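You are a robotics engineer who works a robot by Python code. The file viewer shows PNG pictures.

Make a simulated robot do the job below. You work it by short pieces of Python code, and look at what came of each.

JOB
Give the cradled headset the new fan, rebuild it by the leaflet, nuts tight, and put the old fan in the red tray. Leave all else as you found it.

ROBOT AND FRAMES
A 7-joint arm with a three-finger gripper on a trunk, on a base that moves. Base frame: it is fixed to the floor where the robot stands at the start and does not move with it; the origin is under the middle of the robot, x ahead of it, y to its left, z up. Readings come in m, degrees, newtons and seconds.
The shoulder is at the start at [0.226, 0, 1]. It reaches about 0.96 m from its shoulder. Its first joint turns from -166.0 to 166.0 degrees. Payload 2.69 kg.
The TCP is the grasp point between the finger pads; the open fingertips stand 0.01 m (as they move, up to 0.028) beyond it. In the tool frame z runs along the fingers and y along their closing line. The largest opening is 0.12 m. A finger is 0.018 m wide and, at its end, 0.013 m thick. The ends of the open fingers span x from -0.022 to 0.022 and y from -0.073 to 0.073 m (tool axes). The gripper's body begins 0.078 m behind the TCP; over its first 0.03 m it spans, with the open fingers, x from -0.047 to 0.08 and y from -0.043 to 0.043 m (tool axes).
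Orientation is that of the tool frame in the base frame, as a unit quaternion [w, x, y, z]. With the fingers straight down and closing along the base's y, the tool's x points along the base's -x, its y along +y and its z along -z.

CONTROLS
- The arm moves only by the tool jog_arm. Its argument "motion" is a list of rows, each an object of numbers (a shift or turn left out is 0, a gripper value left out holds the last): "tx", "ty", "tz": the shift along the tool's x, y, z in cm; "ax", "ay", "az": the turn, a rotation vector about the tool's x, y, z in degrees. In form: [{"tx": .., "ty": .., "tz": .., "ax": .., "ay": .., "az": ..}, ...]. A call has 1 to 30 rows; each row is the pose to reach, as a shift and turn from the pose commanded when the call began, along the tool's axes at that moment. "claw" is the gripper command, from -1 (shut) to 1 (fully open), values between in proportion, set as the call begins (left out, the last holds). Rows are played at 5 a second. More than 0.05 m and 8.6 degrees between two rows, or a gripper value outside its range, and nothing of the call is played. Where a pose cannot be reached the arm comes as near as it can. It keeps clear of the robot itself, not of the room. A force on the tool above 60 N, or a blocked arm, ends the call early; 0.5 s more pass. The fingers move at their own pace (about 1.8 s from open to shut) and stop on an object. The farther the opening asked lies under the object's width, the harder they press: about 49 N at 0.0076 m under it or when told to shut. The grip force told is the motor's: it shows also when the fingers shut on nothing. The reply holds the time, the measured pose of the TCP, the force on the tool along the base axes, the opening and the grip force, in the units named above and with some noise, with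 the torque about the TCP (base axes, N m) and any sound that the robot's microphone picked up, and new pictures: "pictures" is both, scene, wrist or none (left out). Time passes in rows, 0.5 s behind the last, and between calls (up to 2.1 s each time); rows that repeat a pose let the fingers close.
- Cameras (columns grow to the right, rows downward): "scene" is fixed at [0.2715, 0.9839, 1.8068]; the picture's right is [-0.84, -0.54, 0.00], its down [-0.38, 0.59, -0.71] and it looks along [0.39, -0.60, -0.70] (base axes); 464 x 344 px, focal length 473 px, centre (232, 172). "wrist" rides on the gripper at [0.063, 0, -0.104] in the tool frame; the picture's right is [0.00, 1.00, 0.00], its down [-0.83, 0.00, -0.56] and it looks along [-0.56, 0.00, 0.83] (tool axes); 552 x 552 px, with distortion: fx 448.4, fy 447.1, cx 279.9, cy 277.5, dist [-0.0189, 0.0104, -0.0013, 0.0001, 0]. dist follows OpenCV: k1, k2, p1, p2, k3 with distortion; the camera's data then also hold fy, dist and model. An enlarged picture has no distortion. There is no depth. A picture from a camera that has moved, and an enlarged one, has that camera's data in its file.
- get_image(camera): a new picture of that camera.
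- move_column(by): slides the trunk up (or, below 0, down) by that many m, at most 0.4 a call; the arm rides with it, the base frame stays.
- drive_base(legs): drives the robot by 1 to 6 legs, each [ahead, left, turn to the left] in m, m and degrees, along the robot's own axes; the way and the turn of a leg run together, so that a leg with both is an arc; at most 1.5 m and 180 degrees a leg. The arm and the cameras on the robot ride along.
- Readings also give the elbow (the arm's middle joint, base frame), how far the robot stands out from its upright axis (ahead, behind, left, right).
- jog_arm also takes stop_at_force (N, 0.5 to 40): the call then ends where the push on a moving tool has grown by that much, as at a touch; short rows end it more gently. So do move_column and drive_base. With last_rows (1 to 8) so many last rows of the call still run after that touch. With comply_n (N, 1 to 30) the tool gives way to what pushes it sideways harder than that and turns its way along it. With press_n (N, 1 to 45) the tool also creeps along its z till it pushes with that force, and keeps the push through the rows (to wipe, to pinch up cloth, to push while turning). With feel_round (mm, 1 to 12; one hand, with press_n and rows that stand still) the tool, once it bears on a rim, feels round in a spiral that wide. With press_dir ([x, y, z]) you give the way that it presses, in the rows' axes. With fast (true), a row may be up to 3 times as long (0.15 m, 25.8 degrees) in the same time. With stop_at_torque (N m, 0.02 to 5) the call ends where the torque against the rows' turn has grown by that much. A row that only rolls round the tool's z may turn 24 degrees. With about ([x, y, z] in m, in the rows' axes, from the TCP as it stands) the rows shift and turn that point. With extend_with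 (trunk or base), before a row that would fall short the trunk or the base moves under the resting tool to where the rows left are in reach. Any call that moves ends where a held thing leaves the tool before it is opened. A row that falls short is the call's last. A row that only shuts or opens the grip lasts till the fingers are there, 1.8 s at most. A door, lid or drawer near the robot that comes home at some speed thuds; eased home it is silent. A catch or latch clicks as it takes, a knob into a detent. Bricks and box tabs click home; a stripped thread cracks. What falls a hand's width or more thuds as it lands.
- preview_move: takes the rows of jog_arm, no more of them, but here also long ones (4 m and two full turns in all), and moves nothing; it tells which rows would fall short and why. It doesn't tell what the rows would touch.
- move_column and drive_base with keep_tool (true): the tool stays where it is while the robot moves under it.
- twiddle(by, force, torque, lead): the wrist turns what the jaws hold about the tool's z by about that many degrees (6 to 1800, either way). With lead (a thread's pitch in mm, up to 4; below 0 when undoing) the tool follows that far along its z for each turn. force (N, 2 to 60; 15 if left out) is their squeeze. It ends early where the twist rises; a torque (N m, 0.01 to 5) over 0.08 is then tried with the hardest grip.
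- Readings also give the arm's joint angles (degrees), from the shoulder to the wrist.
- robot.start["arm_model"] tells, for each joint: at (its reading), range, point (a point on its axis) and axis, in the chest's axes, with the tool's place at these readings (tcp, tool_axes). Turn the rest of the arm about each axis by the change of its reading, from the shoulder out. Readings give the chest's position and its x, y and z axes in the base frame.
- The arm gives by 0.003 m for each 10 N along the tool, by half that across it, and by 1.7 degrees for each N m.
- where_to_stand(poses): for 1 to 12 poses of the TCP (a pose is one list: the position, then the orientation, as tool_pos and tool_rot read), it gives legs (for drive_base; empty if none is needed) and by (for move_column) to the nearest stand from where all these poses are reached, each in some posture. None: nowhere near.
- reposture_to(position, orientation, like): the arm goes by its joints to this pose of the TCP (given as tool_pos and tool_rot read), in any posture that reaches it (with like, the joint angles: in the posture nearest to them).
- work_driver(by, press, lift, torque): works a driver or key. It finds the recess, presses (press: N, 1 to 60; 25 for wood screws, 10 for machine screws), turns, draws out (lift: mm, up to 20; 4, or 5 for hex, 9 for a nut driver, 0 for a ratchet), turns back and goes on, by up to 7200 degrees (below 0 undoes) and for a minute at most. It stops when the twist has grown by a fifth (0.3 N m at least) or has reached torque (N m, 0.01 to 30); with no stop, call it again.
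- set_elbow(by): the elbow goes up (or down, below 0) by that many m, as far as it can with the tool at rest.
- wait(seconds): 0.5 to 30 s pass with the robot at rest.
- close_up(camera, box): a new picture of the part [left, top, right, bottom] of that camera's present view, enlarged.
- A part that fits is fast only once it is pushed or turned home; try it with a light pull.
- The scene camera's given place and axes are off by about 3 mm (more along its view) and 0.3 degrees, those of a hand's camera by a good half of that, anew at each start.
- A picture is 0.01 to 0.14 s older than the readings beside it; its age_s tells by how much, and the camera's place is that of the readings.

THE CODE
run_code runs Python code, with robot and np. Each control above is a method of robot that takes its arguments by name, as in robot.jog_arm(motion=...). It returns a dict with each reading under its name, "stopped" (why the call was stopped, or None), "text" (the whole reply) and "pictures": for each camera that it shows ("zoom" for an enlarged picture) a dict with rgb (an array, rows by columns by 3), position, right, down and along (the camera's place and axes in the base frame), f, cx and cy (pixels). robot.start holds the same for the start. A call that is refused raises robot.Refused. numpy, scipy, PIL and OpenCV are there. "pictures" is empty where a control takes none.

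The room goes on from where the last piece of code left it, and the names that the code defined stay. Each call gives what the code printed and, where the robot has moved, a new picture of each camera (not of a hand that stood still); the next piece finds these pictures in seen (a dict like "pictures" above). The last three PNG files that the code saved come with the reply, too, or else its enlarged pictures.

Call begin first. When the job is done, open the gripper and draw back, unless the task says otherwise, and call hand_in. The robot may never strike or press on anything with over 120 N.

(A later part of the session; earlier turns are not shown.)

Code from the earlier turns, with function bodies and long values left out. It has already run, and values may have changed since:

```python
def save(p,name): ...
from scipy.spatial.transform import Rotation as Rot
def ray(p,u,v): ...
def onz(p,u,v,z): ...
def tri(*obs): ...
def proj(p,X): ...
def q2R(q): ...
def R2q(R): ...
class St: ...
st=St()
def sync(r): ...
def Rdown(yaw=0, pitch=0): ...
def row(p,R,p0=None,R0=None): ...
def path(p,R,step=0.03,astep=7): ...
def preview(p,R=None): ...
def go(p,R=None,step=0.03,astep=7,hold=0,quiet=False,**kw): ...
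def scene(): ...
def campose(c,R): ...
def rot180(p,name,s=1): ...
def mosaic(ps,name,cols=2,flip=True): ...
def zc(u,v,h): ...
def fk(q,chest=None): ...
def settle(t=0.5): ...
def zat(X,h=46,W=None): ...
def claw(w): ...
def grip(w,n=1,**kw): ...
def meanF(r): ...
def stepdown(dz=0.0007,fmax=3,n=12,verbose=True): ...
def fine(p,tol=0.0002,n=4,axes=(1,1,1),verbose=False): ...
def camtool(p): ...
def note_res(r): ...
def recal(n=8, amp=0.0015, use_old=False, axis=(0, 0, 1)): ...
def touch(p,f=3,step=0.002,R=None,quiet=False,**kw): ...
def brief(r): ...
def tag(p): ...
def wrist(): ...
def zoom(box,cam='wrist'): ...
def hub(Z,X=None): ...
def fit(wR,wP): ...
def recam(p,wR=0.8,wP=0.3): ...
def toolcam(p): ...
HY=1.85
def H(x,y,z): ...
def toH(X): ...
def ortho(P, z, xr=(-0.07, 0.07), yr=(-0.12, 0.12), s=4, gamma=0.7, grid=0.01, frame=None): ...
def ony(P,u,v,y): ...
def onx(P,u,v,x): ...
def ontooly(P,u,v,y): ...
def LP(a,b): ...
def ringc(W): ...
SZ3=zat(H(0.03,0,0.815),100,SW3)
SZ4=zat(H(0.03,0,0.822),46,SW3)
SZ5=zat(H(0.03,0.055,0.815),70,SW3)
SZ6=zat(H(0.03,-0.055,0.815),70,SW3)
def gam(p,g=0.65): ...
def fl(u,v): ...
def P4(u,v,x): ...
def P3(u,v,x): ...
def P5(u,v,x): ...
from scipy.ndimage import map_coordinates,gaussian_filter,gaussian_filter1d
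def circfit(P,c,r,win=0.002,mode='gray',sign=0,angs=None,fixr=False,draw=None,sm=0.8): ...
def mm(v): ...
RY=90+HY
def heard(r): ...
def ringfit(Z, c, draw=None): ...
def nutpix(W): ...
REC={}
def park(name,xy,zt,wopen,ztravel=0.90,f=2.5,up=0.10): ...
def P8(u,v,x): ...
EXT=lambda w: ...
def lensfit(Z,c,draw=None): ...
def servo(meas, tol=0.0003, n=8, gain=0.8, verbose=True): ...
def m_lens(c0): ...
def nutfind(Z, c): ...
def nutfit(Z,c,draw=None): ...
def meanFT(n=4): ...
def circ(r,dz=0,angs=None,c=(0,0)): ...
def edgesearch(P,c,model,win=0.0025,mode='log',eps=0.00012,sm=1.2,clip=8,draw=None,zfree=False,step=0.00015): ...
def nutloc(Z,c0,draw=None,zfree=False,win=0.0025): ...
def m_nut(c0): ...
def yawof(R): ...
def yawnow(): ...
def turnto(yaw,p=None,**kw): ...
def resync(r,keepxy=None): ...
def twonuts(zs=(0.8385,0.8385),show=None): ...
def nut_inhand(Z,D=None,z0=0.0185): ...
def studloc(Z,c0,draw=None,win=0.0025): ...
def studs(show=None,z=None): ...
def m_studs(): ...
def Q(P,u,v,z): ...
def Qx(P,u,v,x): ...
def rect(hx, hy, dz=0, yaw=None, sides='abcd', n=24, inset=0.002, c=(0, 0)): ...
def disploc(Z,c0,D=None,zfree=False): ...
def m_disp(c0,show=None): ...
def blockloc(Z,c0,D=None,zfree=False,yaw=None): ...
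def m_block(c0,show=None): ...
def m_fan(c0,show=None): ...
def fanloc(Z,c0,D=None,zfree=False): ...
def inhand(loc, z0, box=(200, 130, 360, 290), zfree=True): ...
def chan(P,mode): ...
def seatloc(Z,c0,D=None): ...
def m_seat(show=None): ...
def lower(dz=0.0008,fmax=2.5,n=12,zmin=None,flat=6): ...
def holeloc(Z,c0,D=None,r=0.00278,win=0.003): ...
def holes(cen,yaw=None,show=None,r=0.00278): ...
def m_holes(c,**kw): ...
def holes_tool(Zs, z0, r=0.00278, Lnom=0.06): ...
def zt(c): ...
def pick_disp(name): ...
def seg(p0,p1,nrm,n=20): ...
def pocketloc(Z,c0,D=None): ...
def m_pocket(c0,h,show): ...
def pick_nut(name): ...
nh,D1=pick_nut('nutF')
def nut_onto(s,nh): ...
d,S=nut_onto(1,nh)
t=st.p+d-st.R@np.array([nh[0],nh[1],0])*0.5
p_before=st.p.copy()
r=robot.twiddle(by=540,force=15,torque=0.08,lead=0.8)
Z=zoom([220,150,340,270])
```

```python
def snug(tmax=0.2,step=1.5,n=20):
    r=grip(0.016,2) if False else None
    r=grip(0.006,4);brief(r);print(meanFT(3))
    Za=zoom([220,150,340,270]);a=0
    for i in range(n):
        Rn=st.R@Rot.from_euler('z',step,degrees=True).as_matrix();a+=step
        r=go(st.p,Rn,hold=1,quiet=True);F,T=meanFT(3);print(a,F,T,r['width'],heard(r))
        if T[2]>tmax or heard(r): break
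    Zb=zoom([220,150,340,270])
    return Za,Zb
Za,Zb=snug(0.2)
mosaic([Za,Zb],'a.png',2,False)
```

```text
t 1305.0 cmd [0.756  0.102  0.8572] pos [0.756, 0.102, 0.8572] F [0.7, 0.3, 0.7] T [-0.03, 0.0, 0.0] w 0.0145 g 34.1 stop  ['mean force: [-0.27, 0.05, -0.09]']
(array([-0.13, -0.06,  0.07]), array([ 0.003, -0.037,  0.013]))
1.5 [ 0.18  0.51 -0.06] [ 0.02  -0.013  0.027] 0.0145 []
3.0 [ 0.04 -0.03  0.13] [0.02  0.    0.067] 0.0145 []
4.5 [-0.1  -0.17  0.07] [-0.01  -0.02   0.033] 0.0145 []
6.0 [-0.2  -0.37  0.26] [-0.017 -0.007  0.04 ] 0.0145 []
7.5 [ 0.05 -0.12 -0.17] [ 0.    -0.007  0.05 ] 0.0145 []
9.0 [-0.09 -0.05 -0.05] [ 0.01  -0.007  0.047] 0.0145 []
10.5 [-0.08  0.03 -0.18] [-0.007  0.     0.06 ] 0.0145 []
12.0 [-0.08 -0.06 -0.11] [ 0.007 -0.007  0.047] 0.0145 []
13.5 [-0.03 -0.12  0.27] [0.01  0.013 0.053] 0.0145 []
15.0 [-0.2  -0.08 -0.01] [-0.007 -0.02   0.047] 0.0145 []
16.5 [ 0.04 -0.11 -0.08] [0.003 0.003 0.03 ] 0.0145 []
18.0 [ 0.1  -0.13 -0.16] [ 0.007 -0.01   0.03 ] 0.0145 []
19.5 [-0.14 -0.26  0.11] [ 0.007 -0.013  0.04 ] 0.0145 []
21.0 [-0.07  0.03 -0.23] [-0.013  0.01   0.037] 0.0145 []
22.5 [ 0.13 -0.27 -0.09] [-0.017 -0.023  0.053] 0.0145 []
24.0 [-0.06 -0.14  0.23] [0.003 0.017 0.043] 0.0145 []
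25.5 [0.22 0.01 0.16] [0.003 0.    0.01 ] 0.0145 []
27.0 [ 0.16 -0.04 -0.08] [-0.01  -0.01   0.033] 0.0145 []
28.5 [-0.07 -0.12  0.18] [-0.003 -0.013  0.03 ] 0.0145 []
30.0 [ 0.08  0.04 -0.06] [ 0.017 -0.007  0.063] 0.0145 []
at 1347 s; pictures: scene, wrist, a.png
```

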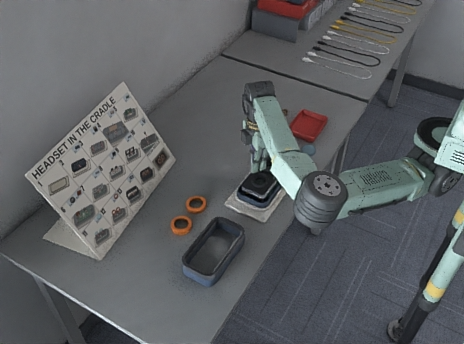

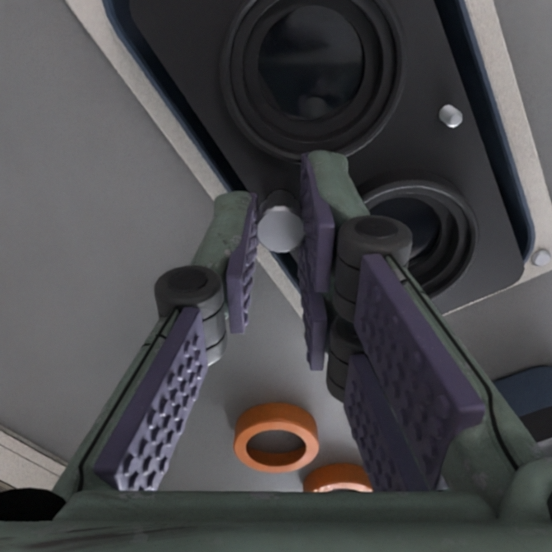

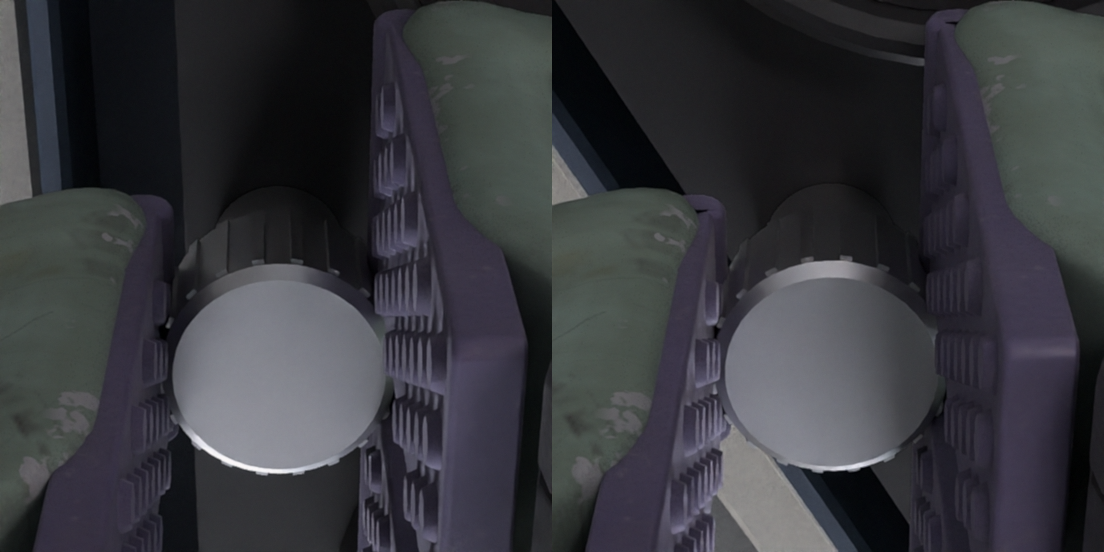

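```python
def turn_steps(tmax,step,n):
    a=0
    for i in range(n):
        Rn=st.R@Rot.from_euler('z',step,degrees=True).as_matrix();a+=step
        r=go(st.p,Rn,hold=1,quiet=True);F,T=meanFT(3);print(a,F,T,r['width'],heard(r))
        if T[2]>tmax or heard(r): break
    return a
a=turn_steps(0.15,4,20)
Zc=zoom([220,150,340,270]);mosaic([Zb,Zc],'a.png',2,False);print(yawnow())
```

```text
4 [-0.09 -0.04 -0.01] [0.027 0.003 0.05 ] 0.0145 []
8 [ 0.07 -0.22 -0.05] [0.    0.003 0.05 ] 0.0145 []
12 [-0.09 -0.19  0.1 ] [-0.01  -0.013  0.047] 0.0145 []
16 [-0.29 -0.32  0.06] [-0.007  0.01   0.07 ] 0.0145 []
20 [ 0.15 -0.11  0.22] [0.007 0.007 0.063] 0.0145 []
24 [ 0.05 -0.25 -0.11] [0.01  0.013 0.053] 0.0145 []
28 [-0.08  0.01 -0.14] [ 0.007 -0.017  0.05 ] 0.0145 []
32 [-0.15  0.05  0.09] [-0.01  0.    0.06] 0.0145 []
36 [-0.28  0.07  0.05] [0.013 0.    0.08 ] 0.0145 []
40 [ 0.14 -0.06 -0.04] [0.    0.01  0.037] 0.0145 []
44 [-0.12 -0.02  0.09] [-0.013 -0.003  0.073] 0.0145 []
48 [-0.02 -0.05 -0.06] [0.    0.003 0.057] 0.0145 []
52 [-2.26 -1.37  0.05] [-0.023  0.03   0.087] 0.0145 []
56 [-0.55 -0.33 -0.19] [ 0.01  -0.01   0.063] 0.0145 []
60 [-0.15 -0.01 -0.11] [0.023 0.01  0.08 ] 0.0145 []
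64 [-0.61 -0.02 -0.04] [-0.027 -0.003  0.083] 0.0145 []
68 [-0.22 -0.01  0.07] [-0.013  0.01   0.07 ] 0.015 []
72 [-2.26 -1.42  0.12] [-0.007  0.037  0.077] 0.015 []
76 [-1.19 -0.33 -0.07] [-0.027  0.027  0.06 ] 0.015 []
80 [-1.19 -0.48  0.33] [-0.093  0.04   0.067] 0.015 []
-19.513623754180788
at 1388 s; pictures: scene, wrist, a.png
```

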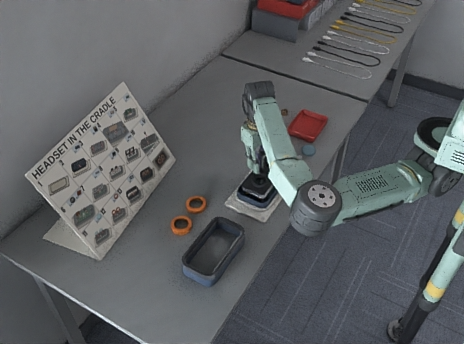

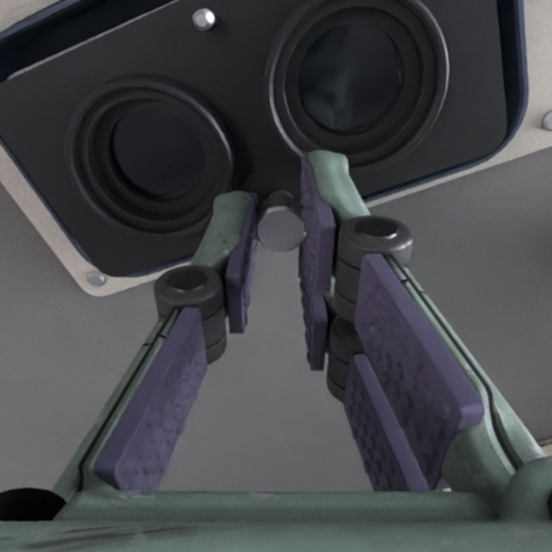

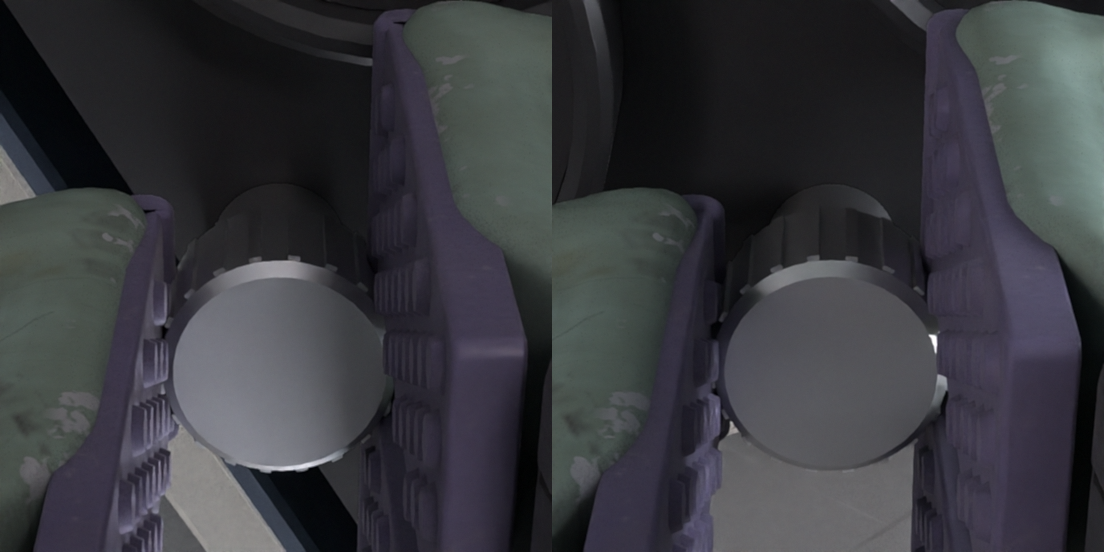

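```python
def ribphase(Z):
    c,q=nut_inhand(Z)
    T=toolcam(Z);a=np.radians(np.arange(-54,54,0.5))
    G=c+np.c_[0.00815*np.cos(a),0.00815*np.sin(a),np.full(len(a),0.001)]
    uv=proj(T,G);v=map_coordinates(gaussian_filter(chan(Z,'log'),0.8),[uv[:,1],uv[:,0]],order=1)
    v=v-gaussian_filter1d(v,18);z=(v*np.exp(1j*20*a)).mean()
    return round(np.degrees(np.angle(z))/20,1),round(abs(z),1)
print(ribphase(Za),ribphase(Zb),ribphase(Zc))
r=grip(0.024,2)
turnto(210,hold=2)
print('offset',mm(m_nut(H(0.03,0,0.8385))()))
servo(m_nut(H(0.03,0,0.8385)),0.0004)
r=grip(0.0,4);brief(r)
def turn_steps(tmax,step,n):
    a=0
    print(0,*meanFT(3),ribphase(zoom([220,150,340,270])))
    for i in range(n):
        Rn=st.R@Rot.from_euler('z',step,degrees=True).as_matrix();a+=step
        r=go(st.p,Rn,hold=1,quiet=True);F,T=meanFT(4);print(a,F,T,r['width'],ribphase(zoom([220,150,340,270])),heard(r))
        if T[2]>tmax or heard(r): break
    return a
a=turn_steps(0.18,5,12)
save(zoom([220,150,340,270]),'a.png')
```

```text
(np.float64(7.6), np.float64(7.8)) (np.float64(6.3), np.float64(9.2)) (np.float64(-8.4), np.float64(9.6))
offset [-0.76  0.16  0.  ]
  servo [-0.77  0.19  0.  ]
  servo [-0.76  0.21  0.  ]
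  servo [0.1  0.76 0.  ]
  servo [-0.18 -0.71  0.  ]
  servo [ 0.55 -0.22  0.  ]
  servo [0.24 0.81 0.  ]
  servo [-0.21 -0.75  0.  ]
  servo [-0.01  0.69  0.  ]
t 1404.3 cmd [0.7551 0.1028 0.8572] pos [0.7534, 0.1028, 0.8564] F [2.5, 0.5, 0.5] T [0.02, -0.03, -0.05] w 0.0142 g 49.1 stop  ['mean force: [0.86, 0.74, 0.08]']
0 [1.42 1.06 0.04] [ 0.033 -0.037 -0.013] (np.float64(4.5), np.float64(7.7))
5 [ 0.16 -0.02  0.01] [-0.005  0.015  0.073] 0.0142 (np.float64(1.6), np.float64(6.8)) []
10 [-0.1   0.25  0.15] [ 0.022 -0.012  0.085] 0.0142 (np.float64(1.0), np.float64(6.2)) []
15 [ 0.19  0.23 -0.09] [0.005 0.012 0.06 ] 0.0142 (np.float64(0.6), np.float64(4.0)) []
20 [0.33 0.   0.07] [0.022 0.002 0.09 ] 0.0142 (np.float64(0.9), np.float64(3.7)) []
25 [-0.07 -0.07 -0.06] [-0.005  0.002  0.09 ] 0.0142 (np.float64(-0.1), np.float64(2.9)) []
30 [0.27 0.1  0.13] [-0.015 -0.002  0.095] 0.0142 (np.float64(-0.5), np.float64(2.4)) []
35 [2.56 1.18 0.1 ] [ 0.012 -0.045  0.08 ] 0.0142 (np.float64(-1.2), np.float64(2.6)) []
40 [ 2.17  1.08 -0.16] [ 0.    -0.028  0.118] 0.0142 (np.float64(-1.4), np.float64(2.3)) []
45 [ 0.19 -0.22  0.03] [-0.005  0.     0.095] 0.0142 (np.float64(-1.2), np.float64(1.3)) []
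50 [ 0.32 -0.18  0.18] [-0.008  0.008  0.108] 0.0142 (np.float64(-2.1), np.float64(2.2)) []
55 [ 0.15  0.21 -0.01] [0.015 0.005 0.08 ] 0.0142 (np.float64(-2.4), np.float64(2.2)) []
60 [ 0.3  -0.24  0.05] [ 0.04  -0.008  0.098] 0.0147 (np.float64(-5.2), np.float64(2.1)) []
at 1437 s; pictures: scene, wrist, a.png
```

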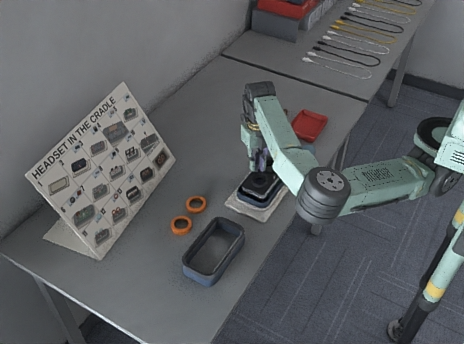

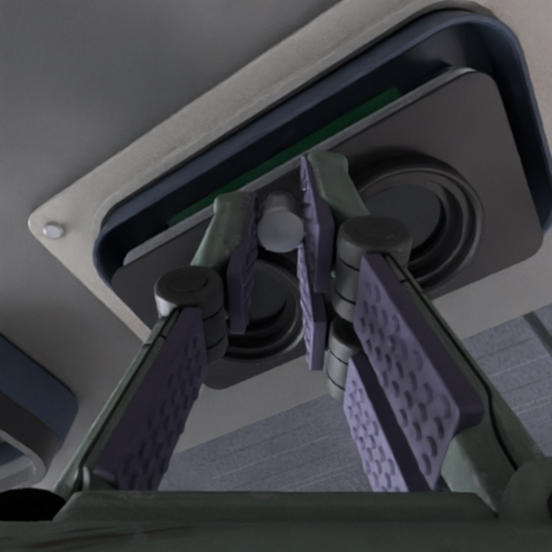

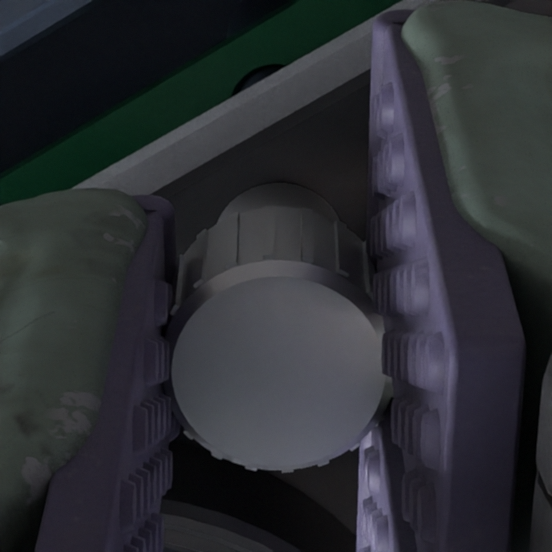

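```python
r=grip(0.026,2)
go(st.p+[0,0,0.02],step=0.005,quiet=True);go(st.p+[0,0,0.03],quiet=True)
recal(8);grip(0.12)
def sideview(back=False):
    turnto(160,[0.82,0.10,0.92])
    go([0.85,0.10,0.93],Rdown(180+HY,30),quiet=True)
    R=Rdown(180+HY,35);p=campose(H(0.225,0,0.88),R)
    r=go(p,R,hold=2,quiet=True)
    return wrist()
W=sideview();N4=zat(H(0.03,0,0.822),46,W)
mosaic([gam(SZ4),gam(N4)],'a.png')
```

```text
recal mm [-1.28 -0.02 -0.44] deg [ 0.22 -0.06 -0.13] sd [0.43 0.45 0.85]
at 1450 s; pictures: scene, wrist, a.png
```

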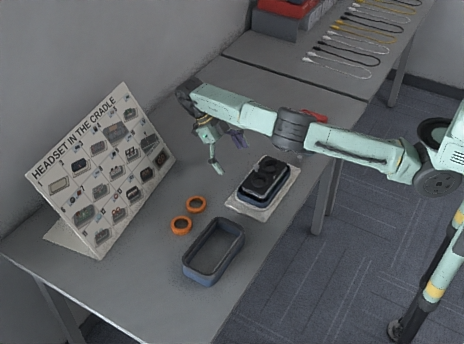

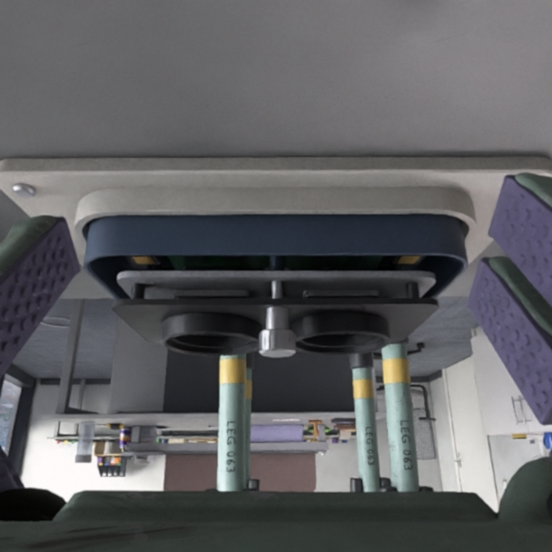

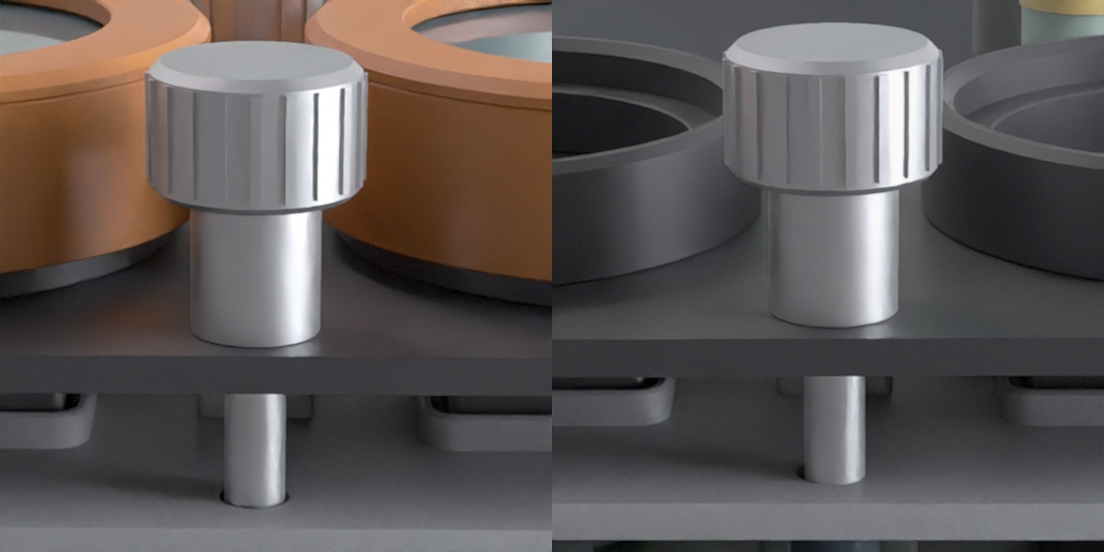

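```python
go([0.85,0.105,0.91],quiet=True)
turnto(RY,[0.72,0.0,0.91]);grip(0.028);recal(8)
nh,D1=pick_nut('nutN')
d,S=nut_onto(-1,nh)
mosaic([D1]+S,'a.png',2,False)
```

```text
recal mm [ 0.95 -0.44  0.26] deg [-0.32 -0.01  0.01] sd [0.38 0.79 0.67]
[-0.59  0.89  0.  ]
  servo [-0.53 -1.    0.  ]
  servo [ 0.38 -0.17  0.  ]
  servo [0.02 0.31 0.  ]
  servo [0.05 0.2  0.  ]
free z [  0.05  -0.29 -18.14] 0.8395338654518127
t 1469.6 cmd [ 0.6893 -0.0598  0.7992] pos [0.6889, -0.0604, 0.7988] F [0.3, 0.3, -1.1] T [0.0, 0.01, 0.01] w 0.0143 g 21.7 stop  ['mean force: [-0.01, 0.08, 0.07]']
in hand (tool) [ 0.08  0.39 18.21] 0.843317449092865
 stud [ -0.52  -0.81 -62.7 ] 0.74
 stud [ -0.09  -0.42 -62.59] 0.84
 stud [ -0.24   0.1  -63.14] 0.86
at 1482 s; pictures: scene, wrist, a.png
```

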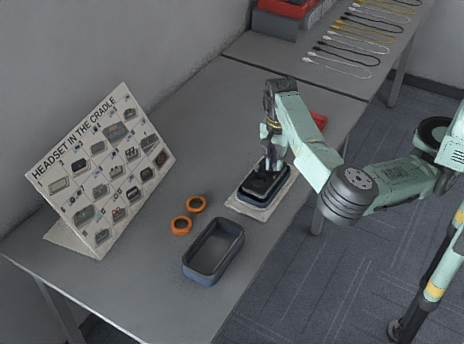

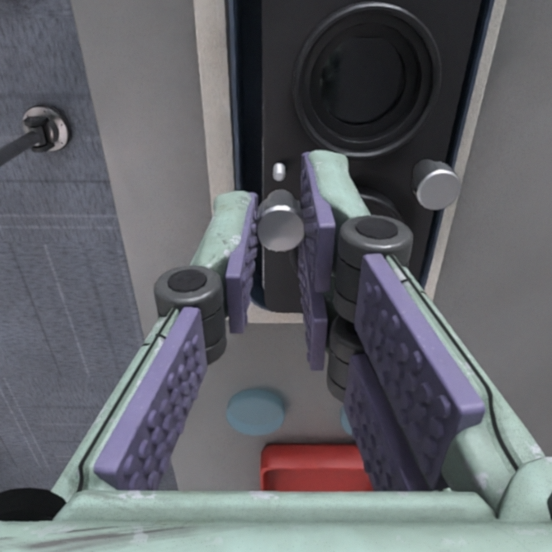

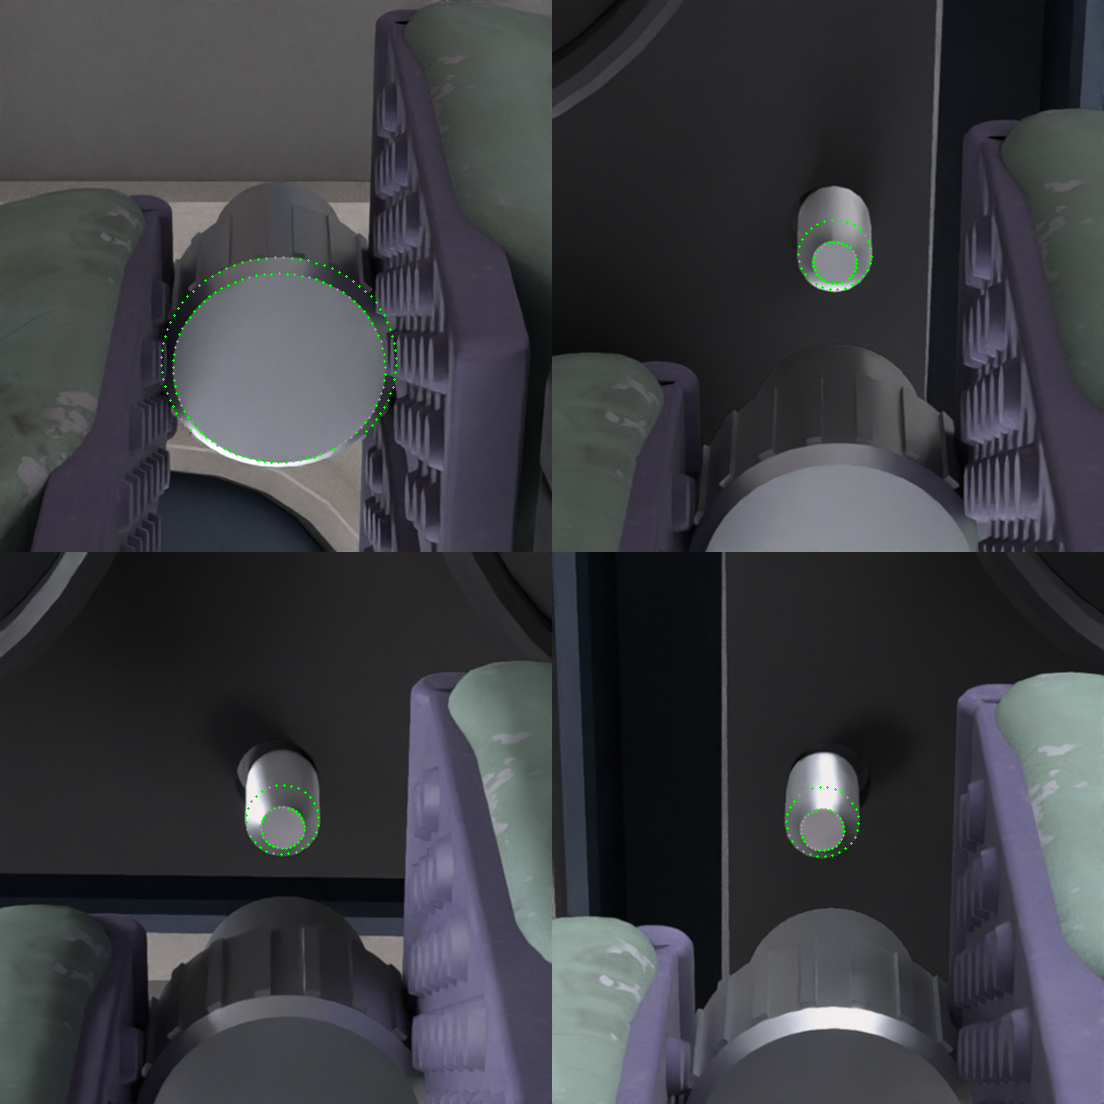

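```python
t=st.p+d-st.R@np.array([nh[0],nh[1],0])*0.5;t[2]=0.8685
r=touch(t,2.0,0.0015);assert not r['stopped']
r=lower(0.001,2.0,12)
Z=zoom([220,150,340,270]);save(Z,'a.png')
```

```text
t 1485.1 cmd [0.6951 0.1002 0.8685] pos [0.6945, 0.1001, 0.8686] F [0.6, 1.0, 0.1] T [0.0, 0.0, 0.0] w 0.0143 g 21.6 stop  []
  z 0.8675 [0.6944, 0.0999, 0.8673] [-0.11 -0.12  0.  ] [0.0, -0.01, 0.0] []
  z 0.8665 [0.6926, 0.1002, 0.866] [ 0.22 -0.11  0.05] [0.01, -0.01, 0.02] []
  z 0.8655 [0.6948, 0.1009, 0.8653] [0.11 0.2  0.19] [-0.02, 0.03, 0.03] []
  z 0.8645 [0.6949, 0.1008, 0.8646] [0.22 0.24 0.19] [-0.03, -0.02, 0.01] []
  z 0.8635 [0.6951, 0.0998, 0.8646] [ 0.12 -0.14  0.16] [0.03, -0.01, 0.02] []
  z 0.8625 [0.6953, 0.1001, 0.8617] [ 0.22  0.36 -0.16] [0.03, 0.04, 0.02] []
  z 0.8615 [0.6951, 0.1013, 0.8618] [-0.3   0.28 -0.11] [0.01, 0.02, 0.01] []
  z 0.8605 [0.6933, 0.0998, 0.8597] [-0.57 -0.32 -0.54] [0.0, -0.01, 0.01] []
  z 0.8595 [0.6933, 0.0998, 0.8597] [-0.44 -0.01  2.42] [-0.03, 0.0, 0.0] []
at 1493 s; pictures: scene, wrist, a.png
```

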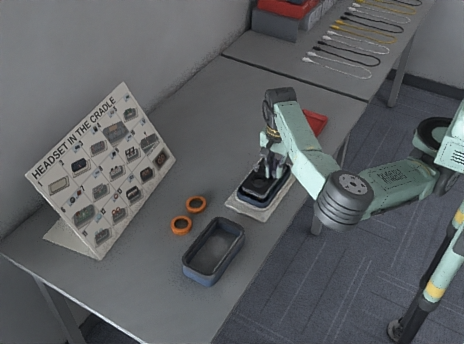

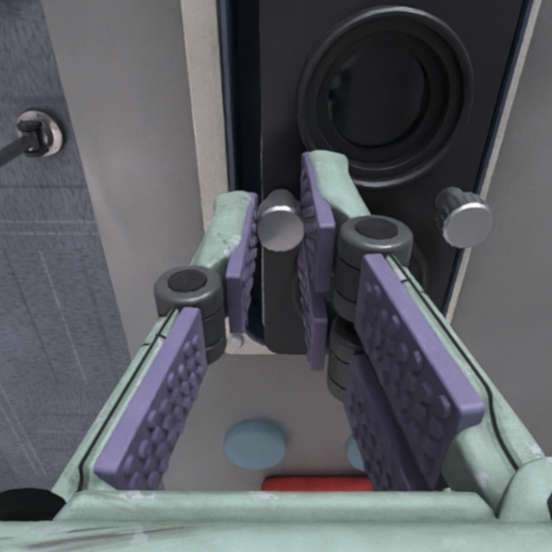

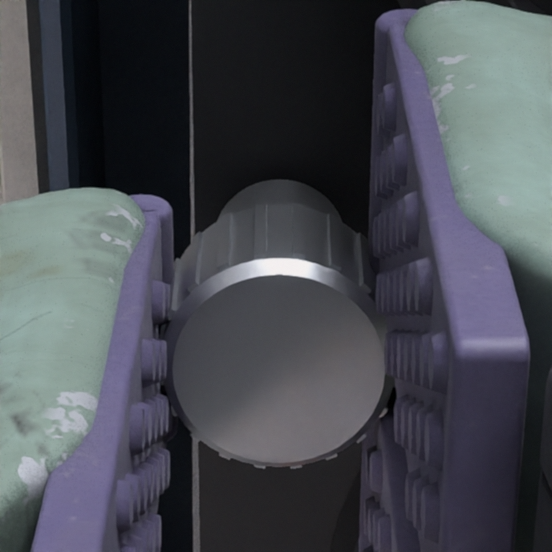

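```python
p_before=st.p.copy()
for k in range(2):
    r=robot.twiddle(by=1100 if k==0 else 700,force=15,torque=0.08,lead=0.8);brief(r);sync(r);print(yawnow(),mm(st.p-p_before),r['tool_rot'])
    if r['stopped']: break
Z=zoom([220,150,340,270]);save(Z,'a.png')
```

```text
t 1549.3 cmd [0.6951 0.1002 0.8595] pos [0.6953, 0.0987, 0.8577] F [0.1, -0.8, 0.7] T [0.02, -0.01, -0.01] w 0.0224 g 0.2 stop  ['mean force: [0.08, -0.02, -0.18]', 'fingers rolled: 1100.0', 'strokes: 7']
71.19532660677719 [ 0.15 -1.49 -1.8 ] [-0.003, -0.582, 0.813, 0.004]
t 1580.8 cmd [0.6953 0.0987 0.8577] pos [0.6964, 0.1018, 0.8552] F [-0.1, 0.2, 0.1] T [0.01, 0.0, 0.02] w 0.0222 g 0.0 stop the twist at the wrist rose to the torque asked for ['mean force: [0.2, -0.12, 0.21]', 'fingers rolled: 300.0', 'strokes: 5', 'stopped: the twist at the wrist rose to the torque asked for']
129.8396629540929 [ 1.25  1.61 -4.3 ] [0.001, 0.906, -0.424, -0.006]
at 1581 s; pictures: scene, wrist, a.png
```

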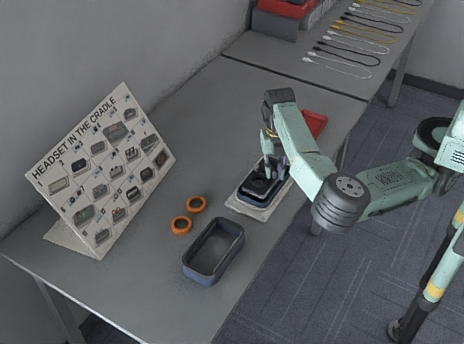

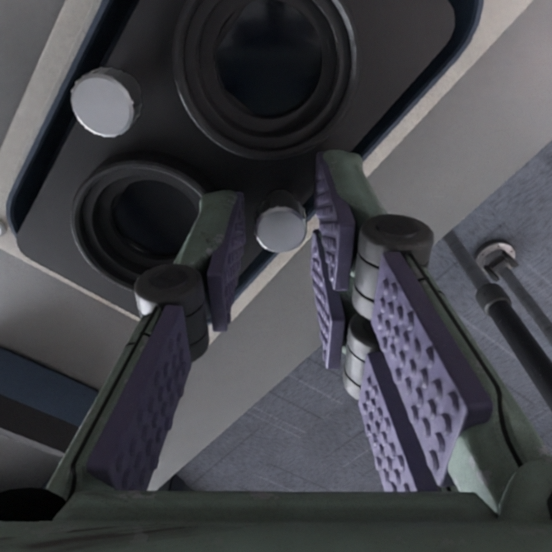

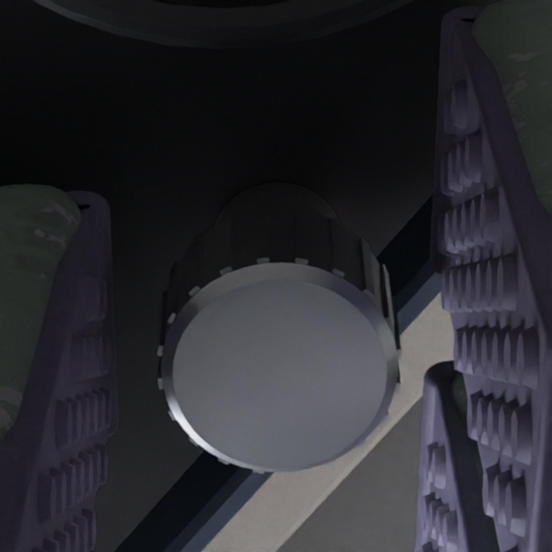

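```python
def level():
    # square the hand's tilt up (tracked pose from several readings)
    recal(8,amp=0.0012);go(st.p,Rdown(yawnow()),hold=1,quiet=True)
level()
go([st.p[0],st.p[1],0.857],hold=2,quiet=True)
servo(m_nut(H(-0.03,0,0.8385)),0.0005,n=4,gain=0.5)
r=grip(0.0,4);brief(r)
def turn_steps(tmax,step,n):
    a=0;hist=[]
    print(0,*meanFT(3),ribphase(zoom([220,150,340,270])))
    for i in range(n):
        Rn=st.R@Rot.from_euler('z',step,degrees=True).as_matrix();a+=step
        r=go(st.p,Rn,hold=1,quiet=True);F,T=meanFT(4);print(a,F,T,r['width'],ribphase(zoom([220,150,340,270])),heard(r));hist.append(T[2])
        if (len(hist)>1 and np.mean(hist[-2:])>tmax) or T[2]>tmax*1.6 or heard(r): break
    return a
a=turn_steps(0.1,10,15)
save(zoom([220,150,340,270]),'a.png');print(yawnow())
```

```text
recal mm [-1.08 -1.05  1.05] deg [-0.    0.   -0.02] sd [0.57 0.76 0.53]
  servo [-0.59  0.14  0.  ]
  servo [-0.17 -0.56  0.  ]
  servo [-0.31 -0.48  0.  ]
t 1588.9 cmd [0.695  0.1005 0.857 ] pos [0.6949, 0.1011, 0.8567] F [0.0, -0.2, 0.2] T [0.04, 0.0, -0.08] w 0.0148 g 48.5 stop  ['mean force: [-0.07, 0.09, -0.04]']
0 [-0.37  0.37 -0.14] [ 0.013  0.    -0.017] (np.float64(-8.8), np.float64(11.7))
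10 [-0.54  0.23  0.04] [0.    0.01  0.025] 0.0146 (np.float64(5.6), np.float64(10.4)) []
20 [ 0.18 -0.44  0.03] [-0.015 -0.008  0.   ] 0.0146 (np.float64(5.4), np.float64(10.3)) []
30 [-0.15  0.03  0.14] [0.002 0.005 0.022] 0.0146 (np.float64(5.4), np.float64(8.6)) []
40 [ 0.05 -0.5   0.08] [0.023 0.01  0.025] 0.0146 (np.float64(5.3), np.float64(7.3)) []
50 [ 0.28 -1.05 -0.09] [0.005 0.022 0.027] 0.0146 (np.float64(5.1), np.float64(5.2)) []
60 [ 1.35 -2.53  0.  ] [-0.012  0.018  0.042] 0.0146 (np.float64(5.0), np.float64(5.5)) []
70 [-0.26  0.12  0.23] [-0.008  0.008  0.023] 0.0146 (np.float64(4.7), np.float64(5.1)) []
80 [ 0.14 -0.44  0.07] [-0.002  0.008  0.032] 0.0146 (np.float64(4.5), np.float64(4.5)) []
90 [ 0.24 -1.04  0.19] [ 0.005 -0.002  0.035] 0.0146 (np.float64(4.6), np.float64(4.1)) []
100 [-2.06 -2.22 -0.06] [-0.03   0.035  0.06 ] 0.0146 (np.float64(4.5), np.float64(3.1)) []
110 [-0.21 -0.2  -0.16] [0.015 0.017 0.038] 0.0146 (np.float64(3.5), np.float64(3.3)) []
120 [-2.22 -1.72  0.39] [-0.01  -0.008  0.06 ] 0.0146 (np.float64(2.9), np.float64(4.1)) []
130 [-2.42 -0.96  0.14] [-0.012  0.05   0.078] 0.0146 (np.float64(2.2), np.float64(4.4)) []
140 [-2.68 -1.81  0.07] [-0.015  0.058  0.078] 0.0146 (np.float64(1.3), np.float64(4.5)) []
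150 [-2.91 -2.47 -0.08] [-0.002  0.048  0.068] 0.0146 (np.float64(1.1), np.float64(4.5)) []
-20.184639713699372
at 1633 s; pictures: scene, wrist, a.png
```

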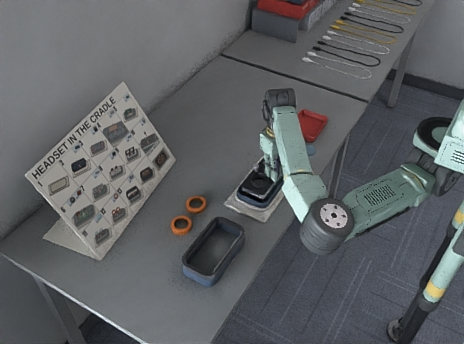

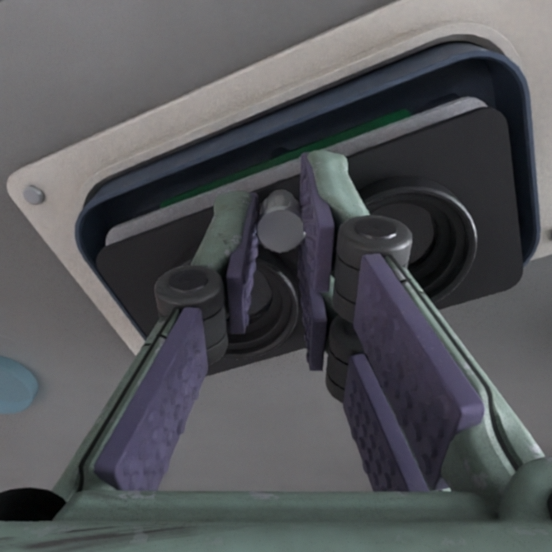

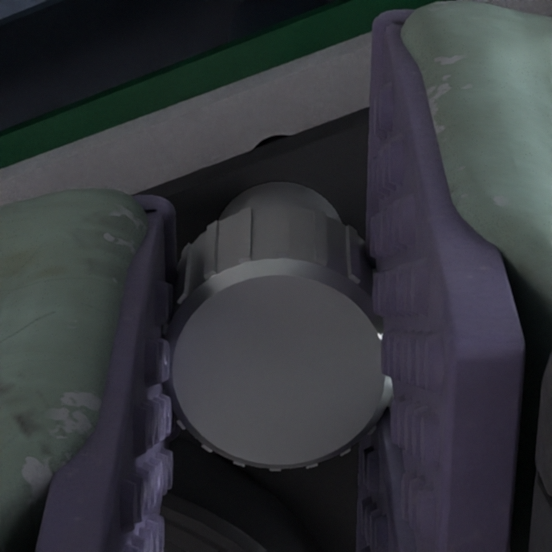

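```python
for i in range(6):
    Rn=st.R@Rot.from_euler('z',-2,degrees=True).as_matrix()
    r=go(st.p,Rn,hold=1,quiet=True);F,T=meanFT(8);print(-2*(i+1),F,T,r['width'],ribphase(zoom([220,150,340,270])),heard(r))
save(zoom([220,150,340,270]),'a.png')
```

```text
-2 [-1.38 -2.55 -0.01] [-0.034  0.018 -0.01 ] 0.0146 (np.float64(2.1), np.float64(4.2)) []
-4 [-0.25 -3.17  0.01] [ 0.001 -0.009 -0.018] 0.0146 (np.float64(2.5), np.float64(4.2)) []
-6 [-2.13 -3.59 -0.08] [-0.019  0.029 -0.019] 0.0146 (np.float64(2.5), np.float64(3.9)) []
-8 [-0.02 -2.61  0.05] [-0.021 -0.008 -0.019] 0.0146 (np.float64(3.5), np.float64(3.9)) []
-10 [-1.6  -2.92 -0.01] [-0.006  0.019 -0.034] 0.0146 (np.float64(3.8), np.float64(4.2)) []
-12 [-2.01 -3.21 -0.06] [-0.002  0.014 -0.015] 0.0146 (np.float64(3.4), np.float64(4.3)) []
at 1660 s; pictures: scene, wrist, a.png
```

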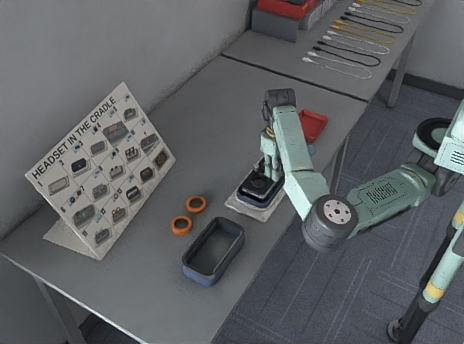

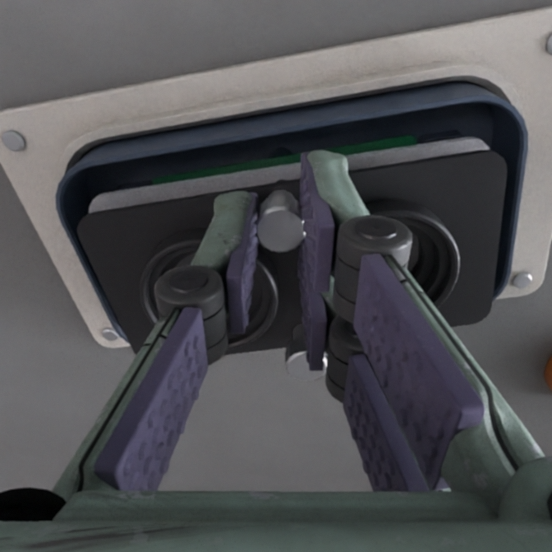

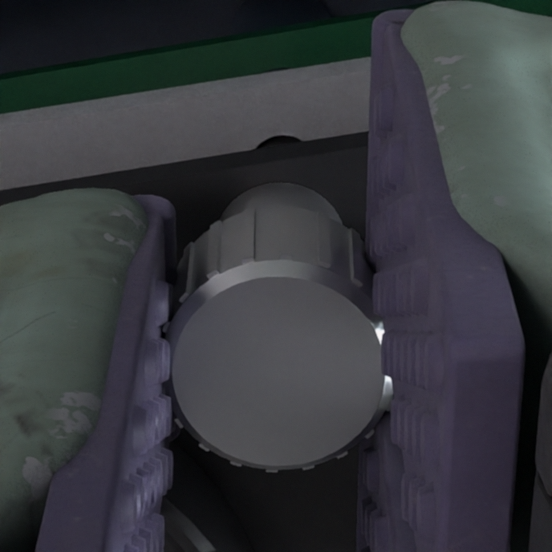

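```python
r=grip(0.026,2)
turnto(230,hold=2)
servo(m_nut(H(-0.03,0,0.838)),0.0005,n=4,gain=0.5)
r=grip(0.0,4);brief(r)
a=turn_steps(0.11,10,18)
save(zoom([220,150,340,270]),'a.png');print(yawnow())
```

```text
servo [-0.29 -0.65  0.  ]
  servo [-0.4  -0.79  0.  ]
  servo [-1.07 -0.    0.  ]
  servo [-0.06  0.61  0.  ]
t 1674.1 cmd [0.6941 0.1001 0.857 ] pos [0.6941, 0.0997, 0.8561] F [0.1, 0.3, -0.2] T [-0.01, -0.01, 0.03] w 0.0141 g 48.8 stop  ['mean force: [-0.14, 0.13, -0.07]']
0 [-0.28  0.32  0.17] [0.007 0.017 0.   ] (np.float64(7.5), np.float64(8.8))
10 [-0.24  0.62 -0.01] [-0.008  0.008  0.058] 0.0141 (np.float64(6.0), np.float64(9.5)) []
20 [0.05 0.12 0.05] [-0.005 -0.002  0.065] 0.0141 (np.float64(5.2), np.float64(8.0)) []
30 [-0.01  0.22 -0.11] [-0.002 -0.008  0.088] 0.0141 (np.float64(4.6), np.float64(8.7)) []
40 [ 0.27 -0.2   0.  ] [ 0.002 -0.02   0.092] 0.0141 (np.float64(4.8), np.float64(7.9)) []
50 [-0.13  0.06  0.04] [-0.01  -0.008  0.085] 0.0141 (np.float64(3.5), np.float64(6.7)) []
60 [3.04 1.35 0.06] [ 0.09  -0.092  0.1  ] 0.0141 (np.float64(3.4), np.float64(7.6)) []
70 [3.08 1.36 0.08] [ 0.04  -0.103  0.103] 0.0141 (np.float64(-2.6), np.float64(10.1)) []
80 [ 2.99  1.13 -0.15] [ 0.09  -0.122  0.103] 0.0141 (np.float64(7.4), np.float64(11.3)) []
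90 [2.46 1.41 0.09] [ 0.005 -0.07   0.108] 0.0141 (np.float64(-1.8), np.float64(11.9)) []
100 [ 2.29 -0.1   0.19] [ 0.042 -0.105  0.075] 0.0141 (np.float64(8.5), np.float64(11.0)) []
110 [2.54 1.54 0.21] [ 0.032 -0.03   0.105] 0.0141 (np.float64(0.3), np.float64(10.6)) []
120 [3.04 0.7  0.02] [ 0.015 -0.062  0.1  ] 0.0141 (np.float64(-8.4), np.float64(10.1)) []
130 [2.76 1.32 0.12] [ 0.035 -0.058  0.1  ] 0.0141 (np.float64(-0.1), np.float64(11.0)) []
140 [ 2.4  -1.61 -0.  ] [-0.012 -0.11   0.1  ] 0.015 (np.float64(-6.2), np.float64(9.2)) []
150 [ 2.33 -0.46  0.23] [ 0.018 -0.028  0.202] 0.0145 (np.float64(2.1), np.float64(7.6)) []
79.99999999999982
at 1718 s; pictures: scene, wrist, a.png
```

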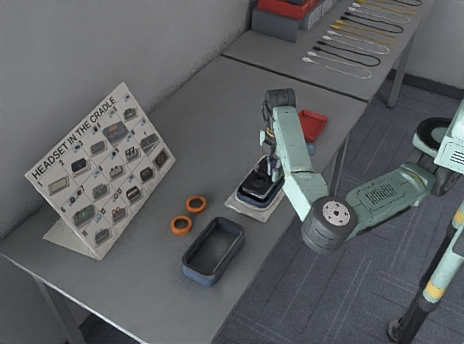

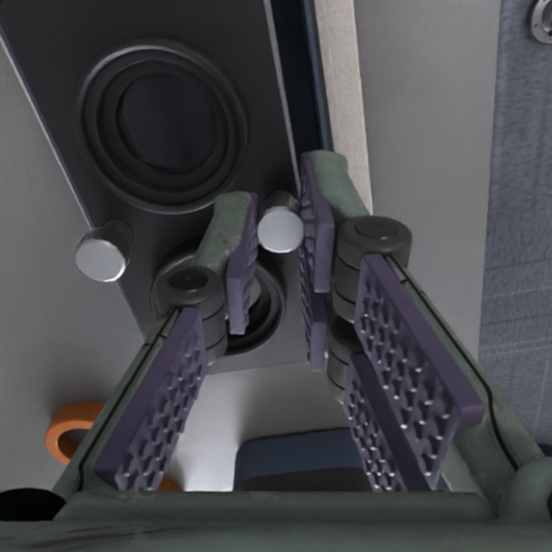

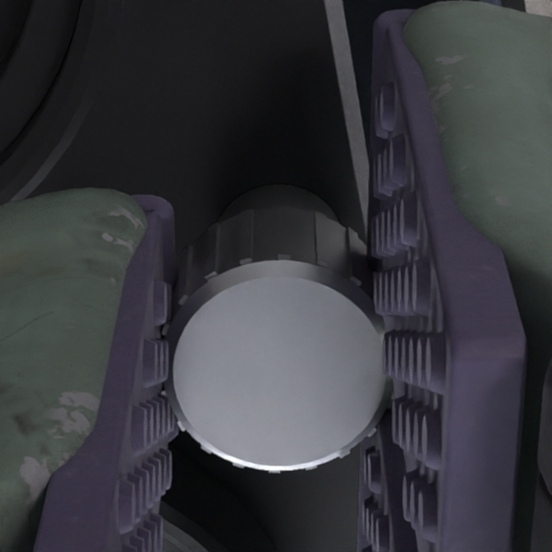

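```python
r=grip(0.026,2)
go(st.p+[0,0,0.018],step=0.005,quiet=True)
turnto(230,H(0.03,0,0.875),hold=2)
c0=H(0.03,0,0.838)
d=m_nut(c0)();print(mm(d));t=st.p+d;t[2]=0.857
r=touch(t,2.5,0.002);assert not r['stopped']
servo(m_nut(c0),0.0005,n=4,gain=0.5)
r=grip(0.0,4);brief(r)
a=turn_steps(0.16,6,10)
save(zoom([220,150,340,270]),'a.png');print(yawnow())
```

```text
[-1.54 -1.3   0.  ]
t 1727.4 cmd [0.7542 0.1013 0.857 ] pos [0.7532, 0.1023, 0.8569] F [-0.5, -1.1, -0.2] T [-0.01, 0.0, 0.04] w 0.0267 g 0.1 stop  []
  servo [-0.51  0.32  0.  ]
  servo [-0.6   0.24  0.  ]
  servo [0.28 0.21 0.  ]
t 1730.4 cmd [0.7537 0.1015 0.857 ] pos [0.7544, 0.1013, 0.8564] F [0.7, 0.1, 0.1] T [-0.02, 0.03, 0.04] w 0.0155 g 48.6 stop  ['mean force: [0.15, 0.06, -0.06]']
0 [-0.42 -0.   -0.  ] [ 0.     0.007 -0.007] (np.float64(0.5), np.float64(4.0))
6 [ 1.55  0.91 -0.05] [0.028 0.022 0.028] 0.0145 (np.float64(-3.9), np.float64(7.1)) []
12 [1.16 0.45 0.21] [0.01  0.03  0.105] 0.0145 (np.float64(-8.0), np.float64(7.2)) []
18 [2.47 1.5  0.52] [ 0.012 -0.038  0.12 ] 0.0145 (np.float64(3.1), np.float64(5.5)) []
24 [2.7  1.12 0.33] [ 0.02  -0.03   0.095] 0.0147 (np.float64(-0.1), np.float64(5.5)) []
30 [ 0.73  0.24 -0.08] [-0.008  0.02   0.095] 0.0147 (np.float64(-4.9), np.float64(3.8)) []
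36 [2.41 2.08 0.13] [ 0.032 -0.01   0.105] 0.0147 (np.float64(8.2), np.float64(2.9)) []
42 [ 2.63  1.32 -0.07] [ 0.118 -0.055  0.092] 0.0147 (np.float64(1.8), np.float64(3.8)) []
48 [2.52 0.83 0.35] [-0.012 -0.038  0.1  ] 0.0147 (np.float64(-1.5), np.float64(2.8)) []
54 [2.78 0.72 0.05] [ 0.012 -0.062  0.105] 0.0147 (np.float64(-4.5), np.float64(1.9)) []
60 [2.93 1.08 0.25] [ 0.08  -0.072  0.105] 0.0148 (np.float64(7.0), np.float64(1.0)) []
169.99999999999997
at 1758 s; pictures: scene, wrist, a.png
```

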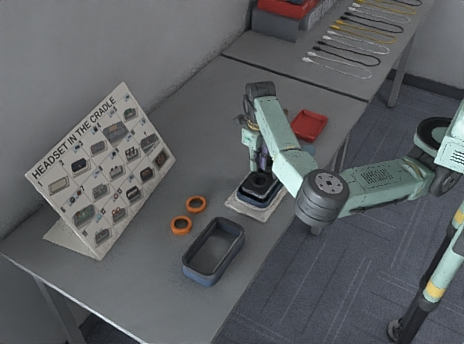

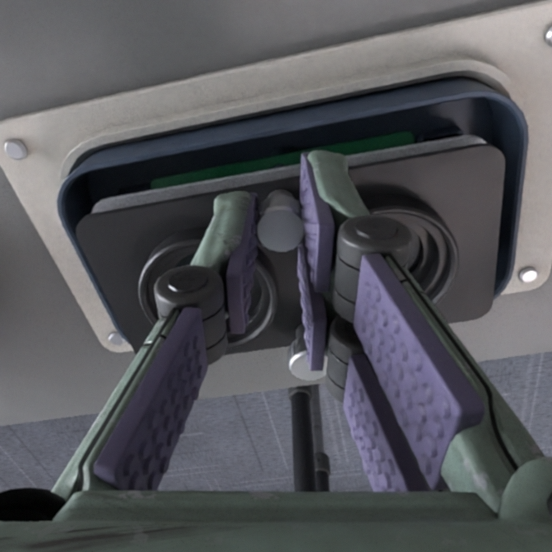

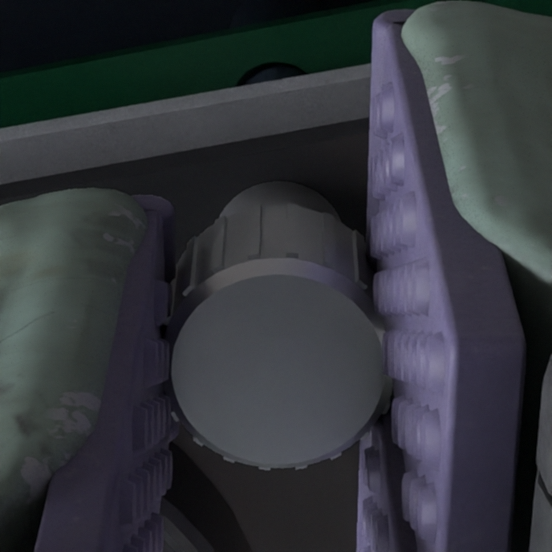

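```python
r=grip(0.026,2)
go(st.p+[0,0,0.02],step=0.005,quiet=True);go(st.p+[0,0,0.03],quiet=True)
grip(0.12)
W=sideview();N4=zat(H(0.03,0,0.822),46,W);N3=zat(H(0.03,0,0.815),100,W);N5=zat(H(0.03,0.055,0.815),70,W);N6=zat(H(0.03,-0.055,0.815),70,W)
mosaic([gam(z) for z in (SZ6,SZ3,SZ5,N6,N3,N5)],'a.png',3)
mosaic([gam(SZ4),gam(N4)],'b.png')
```

```text
at 1767 s; pictures: scene, wrist, a.png, b.png
```

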